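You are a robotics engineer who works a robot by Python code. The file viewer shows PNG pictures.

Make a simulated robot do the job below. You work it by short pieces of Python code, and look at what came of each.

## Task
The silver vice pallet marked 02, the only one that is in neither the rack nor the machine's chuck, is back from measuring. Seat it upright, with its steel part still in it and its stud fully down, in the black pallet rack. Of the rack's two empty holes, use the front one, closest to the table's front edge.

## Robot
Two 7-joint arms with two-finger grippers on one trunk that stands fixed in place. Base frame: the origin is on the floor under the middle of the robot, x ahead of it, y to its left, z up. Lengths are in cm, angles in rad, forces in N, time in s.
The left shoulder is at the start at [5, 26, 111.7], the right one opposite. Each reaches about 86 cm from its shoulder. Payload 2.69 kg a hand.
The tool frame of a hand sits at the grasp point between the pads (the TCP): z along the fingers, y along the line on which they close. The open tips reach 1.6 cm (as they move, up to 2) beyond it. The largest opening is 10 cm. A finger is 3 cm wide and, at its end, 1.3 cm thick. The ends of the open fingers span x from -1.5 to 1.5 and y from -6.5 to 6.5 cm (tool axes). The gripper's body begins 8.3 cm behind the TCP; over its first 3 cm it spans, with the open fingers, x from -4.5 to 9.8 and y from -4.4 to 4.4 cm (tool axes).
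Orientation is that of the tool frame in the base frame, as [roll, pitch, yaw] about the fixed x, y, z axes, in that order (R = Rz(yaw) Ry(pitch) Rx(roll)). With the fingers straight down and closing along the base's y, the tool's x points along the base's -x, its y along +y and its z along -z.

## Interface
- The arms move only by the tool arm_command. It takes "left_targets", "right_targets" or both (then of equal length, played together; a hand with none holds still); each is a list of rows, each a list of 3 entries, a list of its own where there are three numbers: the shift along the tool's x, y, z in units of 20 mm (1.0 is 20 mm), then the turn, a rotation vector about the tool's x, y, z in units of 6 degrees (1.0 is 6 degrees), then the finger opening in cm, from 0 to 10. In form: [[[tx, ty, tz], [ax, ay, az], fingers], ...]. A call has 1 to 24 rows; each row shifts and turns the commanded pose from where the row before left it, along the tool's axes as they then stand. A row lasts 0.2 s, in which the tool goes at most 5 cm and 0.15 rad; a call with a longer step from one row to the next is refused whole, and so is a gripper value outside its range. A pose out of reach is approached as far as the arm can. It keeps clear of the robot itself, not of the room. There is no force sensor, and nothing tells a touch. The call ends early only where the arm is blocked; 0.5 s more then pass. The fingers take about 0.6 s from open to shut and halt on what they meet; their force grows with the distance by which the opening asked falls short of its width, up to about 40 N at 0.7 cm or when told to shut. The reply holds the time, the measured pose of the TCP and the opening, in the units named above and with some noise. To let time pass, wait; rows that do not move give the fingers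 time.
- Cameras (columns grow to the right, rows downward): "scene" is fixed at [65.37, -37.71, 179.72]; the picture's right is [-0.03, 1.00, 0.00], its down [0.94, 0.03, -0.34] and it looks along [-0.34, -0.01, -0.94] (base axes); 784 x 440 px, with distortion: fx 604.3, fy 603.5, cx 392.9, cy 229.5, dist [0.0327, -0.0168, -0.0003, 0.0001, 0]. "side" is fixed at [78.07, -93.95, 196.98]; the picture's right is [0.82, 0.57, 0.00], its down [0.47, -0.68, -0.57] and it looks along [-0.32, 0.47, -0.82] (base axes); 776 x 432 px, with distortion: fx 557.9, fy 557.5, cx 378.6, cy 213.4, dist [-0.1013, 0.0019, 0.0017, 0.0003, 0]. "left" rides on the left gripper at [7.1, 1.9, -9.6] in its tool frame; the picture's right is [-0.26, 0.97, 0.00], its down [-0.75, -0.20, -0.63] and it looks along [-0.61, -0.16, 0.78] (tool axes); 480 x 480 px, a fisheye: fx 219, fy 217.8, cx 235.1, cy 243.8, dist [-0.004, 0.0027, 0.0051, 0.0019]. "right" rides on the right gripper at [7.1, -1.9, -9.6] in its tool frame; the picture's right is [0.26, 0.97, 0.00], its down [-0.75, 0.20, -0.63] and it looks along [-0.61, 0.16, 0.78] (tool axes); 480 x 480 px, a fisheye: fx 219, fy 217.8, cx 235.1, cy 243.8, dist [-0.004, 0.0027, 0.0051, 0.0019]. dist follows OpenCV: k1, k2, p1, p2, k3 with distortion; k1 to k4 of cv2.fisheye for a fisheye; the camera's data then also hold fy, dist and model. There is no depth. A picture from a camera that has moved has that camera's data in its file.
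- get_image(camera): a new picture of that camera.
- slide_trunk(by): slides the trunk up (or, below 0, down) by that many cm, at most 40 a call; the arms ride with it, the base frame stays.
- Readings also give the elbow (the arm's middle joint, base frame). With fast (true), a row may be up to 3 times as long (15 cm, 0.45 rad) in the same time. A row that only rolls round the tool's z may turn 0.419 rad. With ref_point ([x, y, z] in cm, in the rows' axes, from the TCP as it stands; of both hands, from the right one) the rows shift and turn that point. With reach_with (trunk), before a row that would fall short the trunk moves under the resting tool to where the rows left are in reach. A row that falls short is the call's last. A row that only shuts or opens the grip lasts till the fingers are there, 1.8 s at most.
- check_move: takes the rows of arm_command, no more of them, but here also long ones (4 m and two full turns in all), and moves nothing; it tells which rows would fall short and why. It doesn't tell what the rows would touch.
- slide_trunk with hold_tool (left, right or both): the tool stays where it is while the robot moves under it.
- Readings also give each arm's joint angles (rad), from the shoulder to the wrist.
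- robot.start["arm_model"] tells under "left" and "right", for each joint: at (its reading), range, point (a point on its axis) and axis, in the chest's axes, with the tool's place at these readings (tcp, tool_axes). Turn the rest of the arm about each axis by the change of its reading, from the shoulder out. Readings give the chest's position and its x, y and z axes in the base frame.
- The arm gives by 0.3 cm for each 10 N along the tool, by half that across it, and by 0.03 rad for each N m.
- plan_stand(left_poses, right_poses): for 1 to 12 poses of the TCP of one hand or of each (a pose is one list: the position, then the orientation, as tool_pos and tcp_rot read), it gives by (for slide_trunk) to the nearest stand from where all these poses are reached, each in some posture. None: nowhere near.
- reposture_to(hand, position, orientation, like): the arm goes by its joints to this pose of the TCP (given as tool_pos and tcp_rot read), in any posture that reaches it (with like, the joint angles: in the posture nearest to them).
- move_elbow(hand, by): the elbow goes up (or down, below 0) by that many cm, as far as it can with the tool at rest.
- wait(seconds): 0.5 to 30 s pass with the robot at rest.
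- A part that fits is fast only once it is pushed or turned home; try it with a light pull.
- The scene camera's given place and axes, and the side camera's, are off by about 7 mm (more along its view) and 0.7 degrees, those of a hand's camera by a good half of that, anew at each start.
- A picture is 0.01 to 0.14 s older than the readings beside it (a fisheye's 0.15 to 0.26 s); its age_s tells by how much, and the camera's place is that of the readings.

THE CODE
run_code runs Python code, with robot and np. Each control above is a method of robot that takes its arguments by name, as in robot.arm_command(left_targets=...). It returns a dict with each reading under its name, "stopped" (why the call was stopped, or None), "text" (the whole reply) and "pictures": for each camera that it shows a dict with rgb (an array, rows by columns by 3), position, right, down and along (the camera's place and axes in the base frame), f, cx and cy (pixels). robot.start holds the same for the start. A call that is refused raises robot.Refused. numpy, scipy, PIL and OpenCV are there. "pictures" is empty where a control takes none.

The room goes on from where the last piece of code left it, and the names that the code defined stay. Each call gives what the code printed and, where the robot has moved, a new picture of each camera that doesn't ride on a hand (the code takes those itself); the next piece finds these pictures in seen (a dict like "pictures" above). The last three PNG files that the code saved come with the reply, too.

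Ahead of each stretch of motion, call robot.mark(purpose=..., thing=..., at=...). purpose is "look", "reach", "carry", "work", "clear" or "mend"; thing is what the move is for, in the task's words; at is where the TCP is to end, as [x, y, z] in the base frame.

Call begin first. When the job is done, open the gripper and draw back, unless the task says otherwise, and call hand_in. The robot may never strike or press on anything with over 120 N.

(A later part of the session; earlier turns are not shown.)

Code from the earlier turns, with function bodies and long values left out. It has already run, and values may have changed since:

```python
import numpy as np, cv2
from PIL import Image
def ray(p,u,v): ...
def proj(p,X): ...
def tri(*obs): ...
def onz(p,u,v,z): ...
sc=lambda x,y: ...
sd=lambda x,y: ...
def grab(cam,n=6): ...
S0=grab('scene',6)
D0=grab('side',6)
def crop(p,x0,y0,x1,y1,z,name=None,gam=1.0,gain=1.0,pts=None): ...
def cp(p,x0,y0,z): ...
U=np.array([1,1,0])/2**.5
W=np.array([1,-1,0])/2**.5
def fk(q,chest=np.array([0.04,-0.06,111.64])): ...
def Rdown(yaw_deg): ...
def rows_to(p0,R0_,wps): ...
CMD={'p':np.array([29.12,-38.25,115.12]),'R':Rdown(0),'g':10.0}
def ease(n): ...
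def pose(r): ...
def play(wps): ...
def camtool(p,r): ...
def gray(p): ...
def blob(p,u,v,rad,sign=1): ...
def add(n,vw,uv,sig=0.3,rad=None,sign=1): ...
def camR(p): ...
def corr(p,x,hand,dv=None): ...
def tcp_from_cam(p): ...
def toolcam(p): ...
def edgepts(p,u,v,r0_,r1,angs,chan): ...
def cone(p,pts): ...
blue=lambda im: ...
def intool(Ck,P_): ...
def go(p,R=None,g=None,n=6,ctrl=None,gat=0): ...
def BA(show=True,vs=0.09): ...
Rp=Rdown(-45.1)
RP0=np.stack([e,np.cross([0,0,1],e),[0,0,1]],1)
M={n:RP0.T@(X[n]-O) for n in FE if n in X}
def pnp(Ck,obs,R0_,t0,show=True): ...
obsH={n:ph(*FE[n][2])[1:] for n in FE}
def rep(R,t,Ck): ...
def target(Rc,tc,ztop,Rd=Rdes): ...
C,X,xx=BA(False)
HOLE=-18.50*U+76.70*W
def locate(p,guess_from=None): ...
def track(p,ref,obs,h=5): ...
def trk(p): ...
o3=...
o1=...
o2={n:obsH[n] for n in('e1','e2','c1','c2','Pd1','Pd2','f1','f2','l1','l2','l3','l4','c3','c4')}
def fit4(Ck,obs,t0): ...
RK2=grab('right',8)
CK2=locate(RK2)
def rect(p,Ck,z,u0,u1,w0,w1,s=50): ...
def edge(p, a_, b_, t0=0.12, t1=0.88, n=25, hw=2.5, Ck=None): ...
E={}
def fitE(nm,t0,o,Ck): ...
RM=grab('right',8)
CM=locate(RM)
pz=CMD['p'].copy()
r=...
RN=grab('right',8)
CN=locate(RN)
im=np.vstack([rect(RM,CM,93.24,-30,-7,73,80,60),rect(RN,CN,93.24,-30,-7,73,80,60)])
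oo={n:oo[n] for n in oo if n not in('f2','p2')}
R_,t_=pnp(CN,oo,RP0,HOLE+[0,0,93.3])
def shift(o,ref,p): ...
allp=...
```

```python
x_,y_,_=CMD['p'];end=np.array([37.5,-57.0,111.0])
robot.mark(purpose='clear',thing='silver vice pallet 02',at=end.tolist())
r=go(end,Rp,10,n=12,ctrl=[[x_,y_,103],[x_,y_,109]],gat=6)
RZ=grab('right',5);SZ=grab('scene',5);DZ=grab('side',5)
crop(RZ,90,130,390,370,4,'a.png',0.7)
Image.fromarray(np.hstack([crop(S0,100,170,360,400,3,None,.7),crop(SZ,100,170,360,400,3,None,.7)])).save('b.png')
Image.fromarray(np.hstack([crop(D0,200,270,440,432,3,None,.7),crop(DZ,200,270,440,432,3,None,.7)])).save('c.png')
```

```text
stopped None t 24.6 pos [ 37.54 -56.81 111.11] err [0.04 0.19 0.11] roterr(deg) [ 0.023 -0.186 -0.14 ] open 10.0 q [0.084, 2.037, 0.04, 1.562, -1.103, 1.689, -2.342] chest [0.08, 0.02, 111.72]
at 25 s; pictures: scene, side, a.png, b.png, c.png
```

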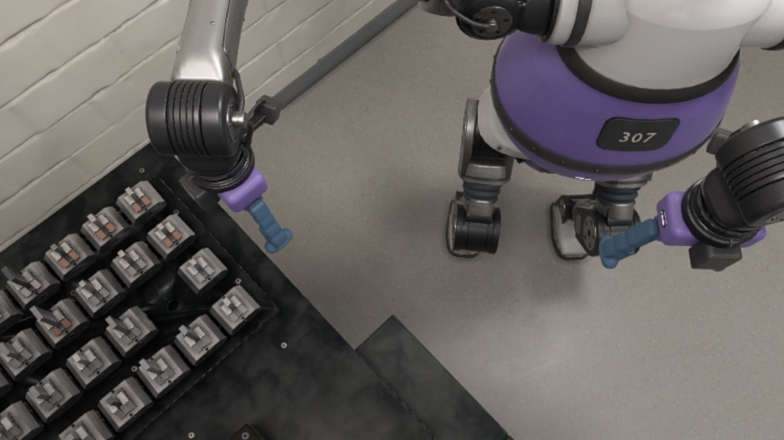

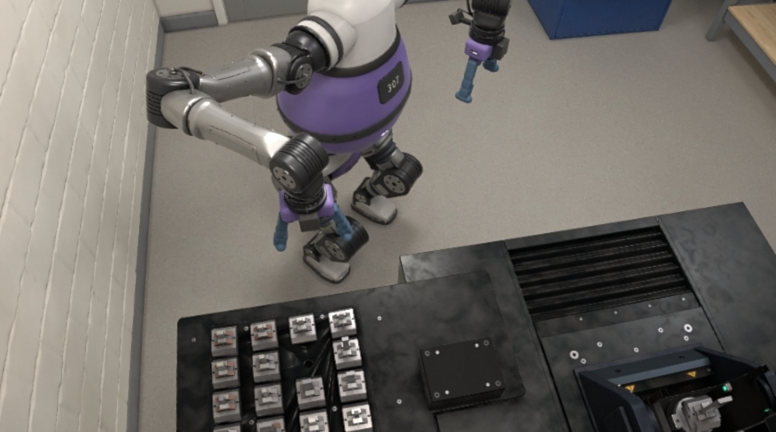

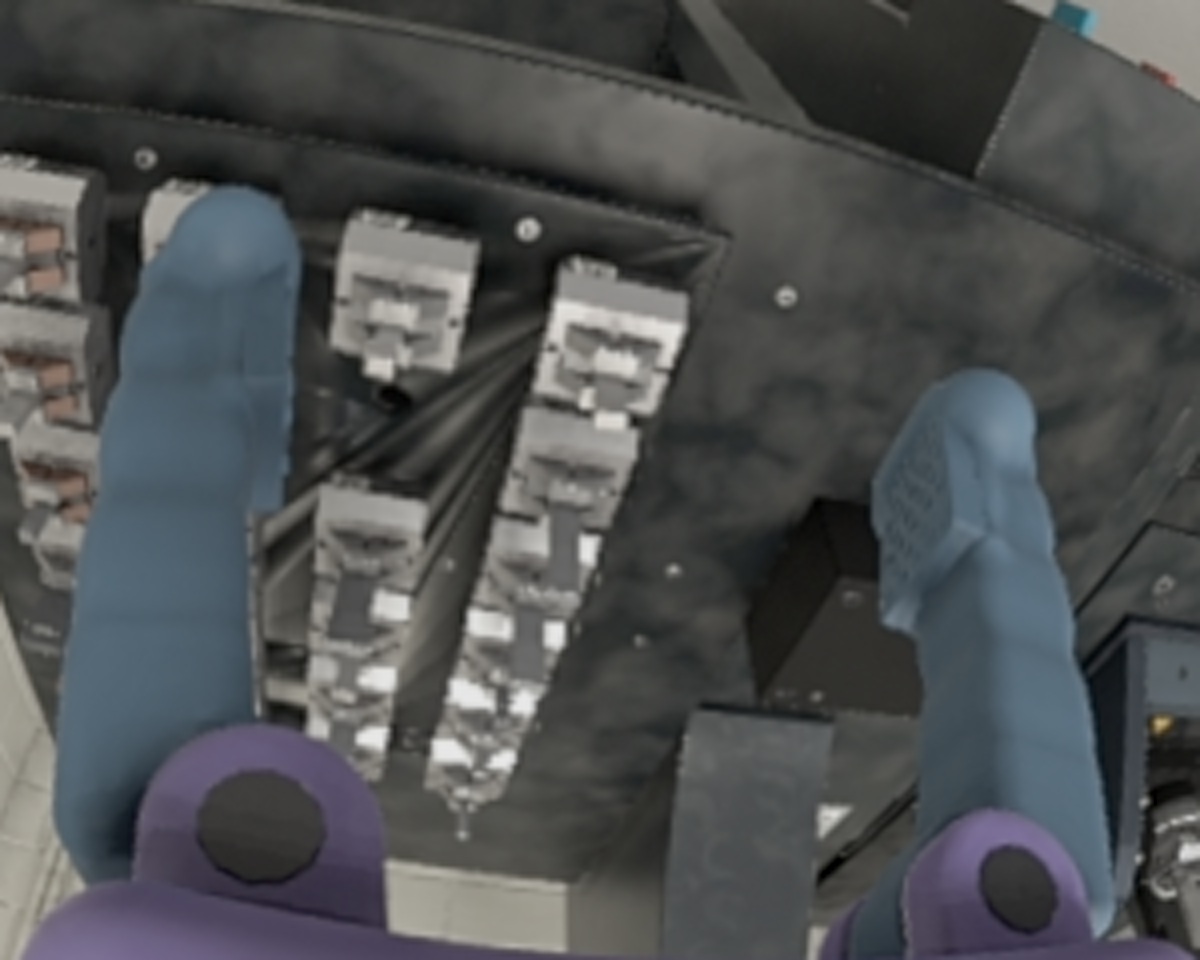

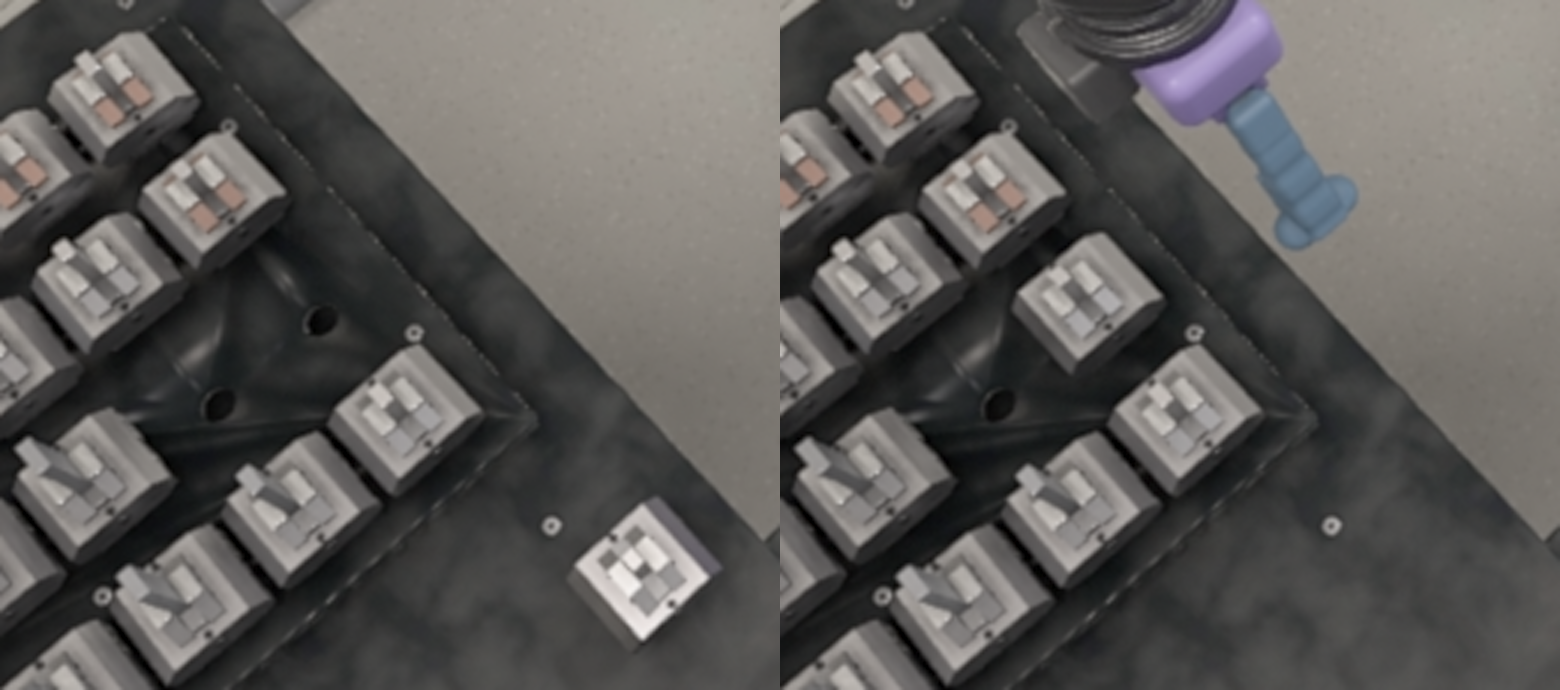

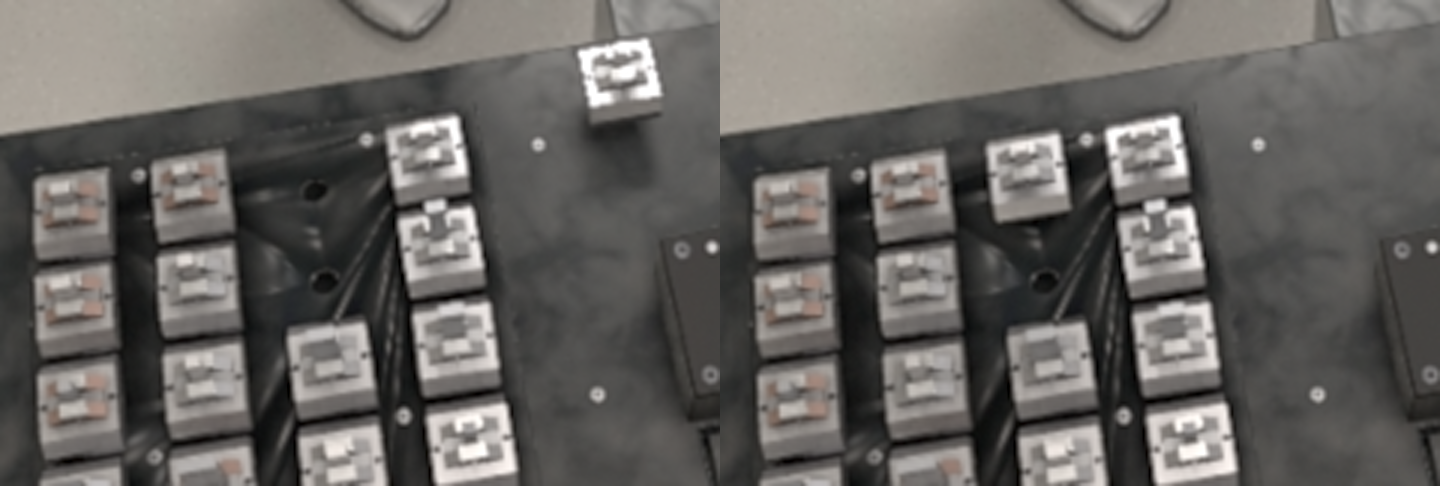

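```python
Cs=corr(SZ,xx[0:6],False);Cd=corr(DZ,xx[6:12],False)
d2=t_+R_@M['Pd2']
for nm,P_,uvN in[('02',d2,oo['Pd2']),('03',X['Md2'],blob(RN,*proj(CN,X['Md2'])[0],4.5,-1))]:
    g=proj(Cs,P_)[0];q=blob(SZ,*g,1.8,-1)
    Y,res=tri((Cs,*q),(CN,*uvN));print(nm,np.array(q)-g,'u,w,z %.2f %.2f %.2f'%(Y@U,Y@W,Y[2]),res)
```

```text
02 [ 0.412 -0.516] u,w,z -16.51 76.57 93.21 [0.01, 0.01]
03 [0.123 0.174] u,w,z -24.19 76.67 93.22 [0.01, 0.01]
at 25 s; pictures: none, as the robot has not moved
```

Request:
hand_in()

```text
Handed in.
```

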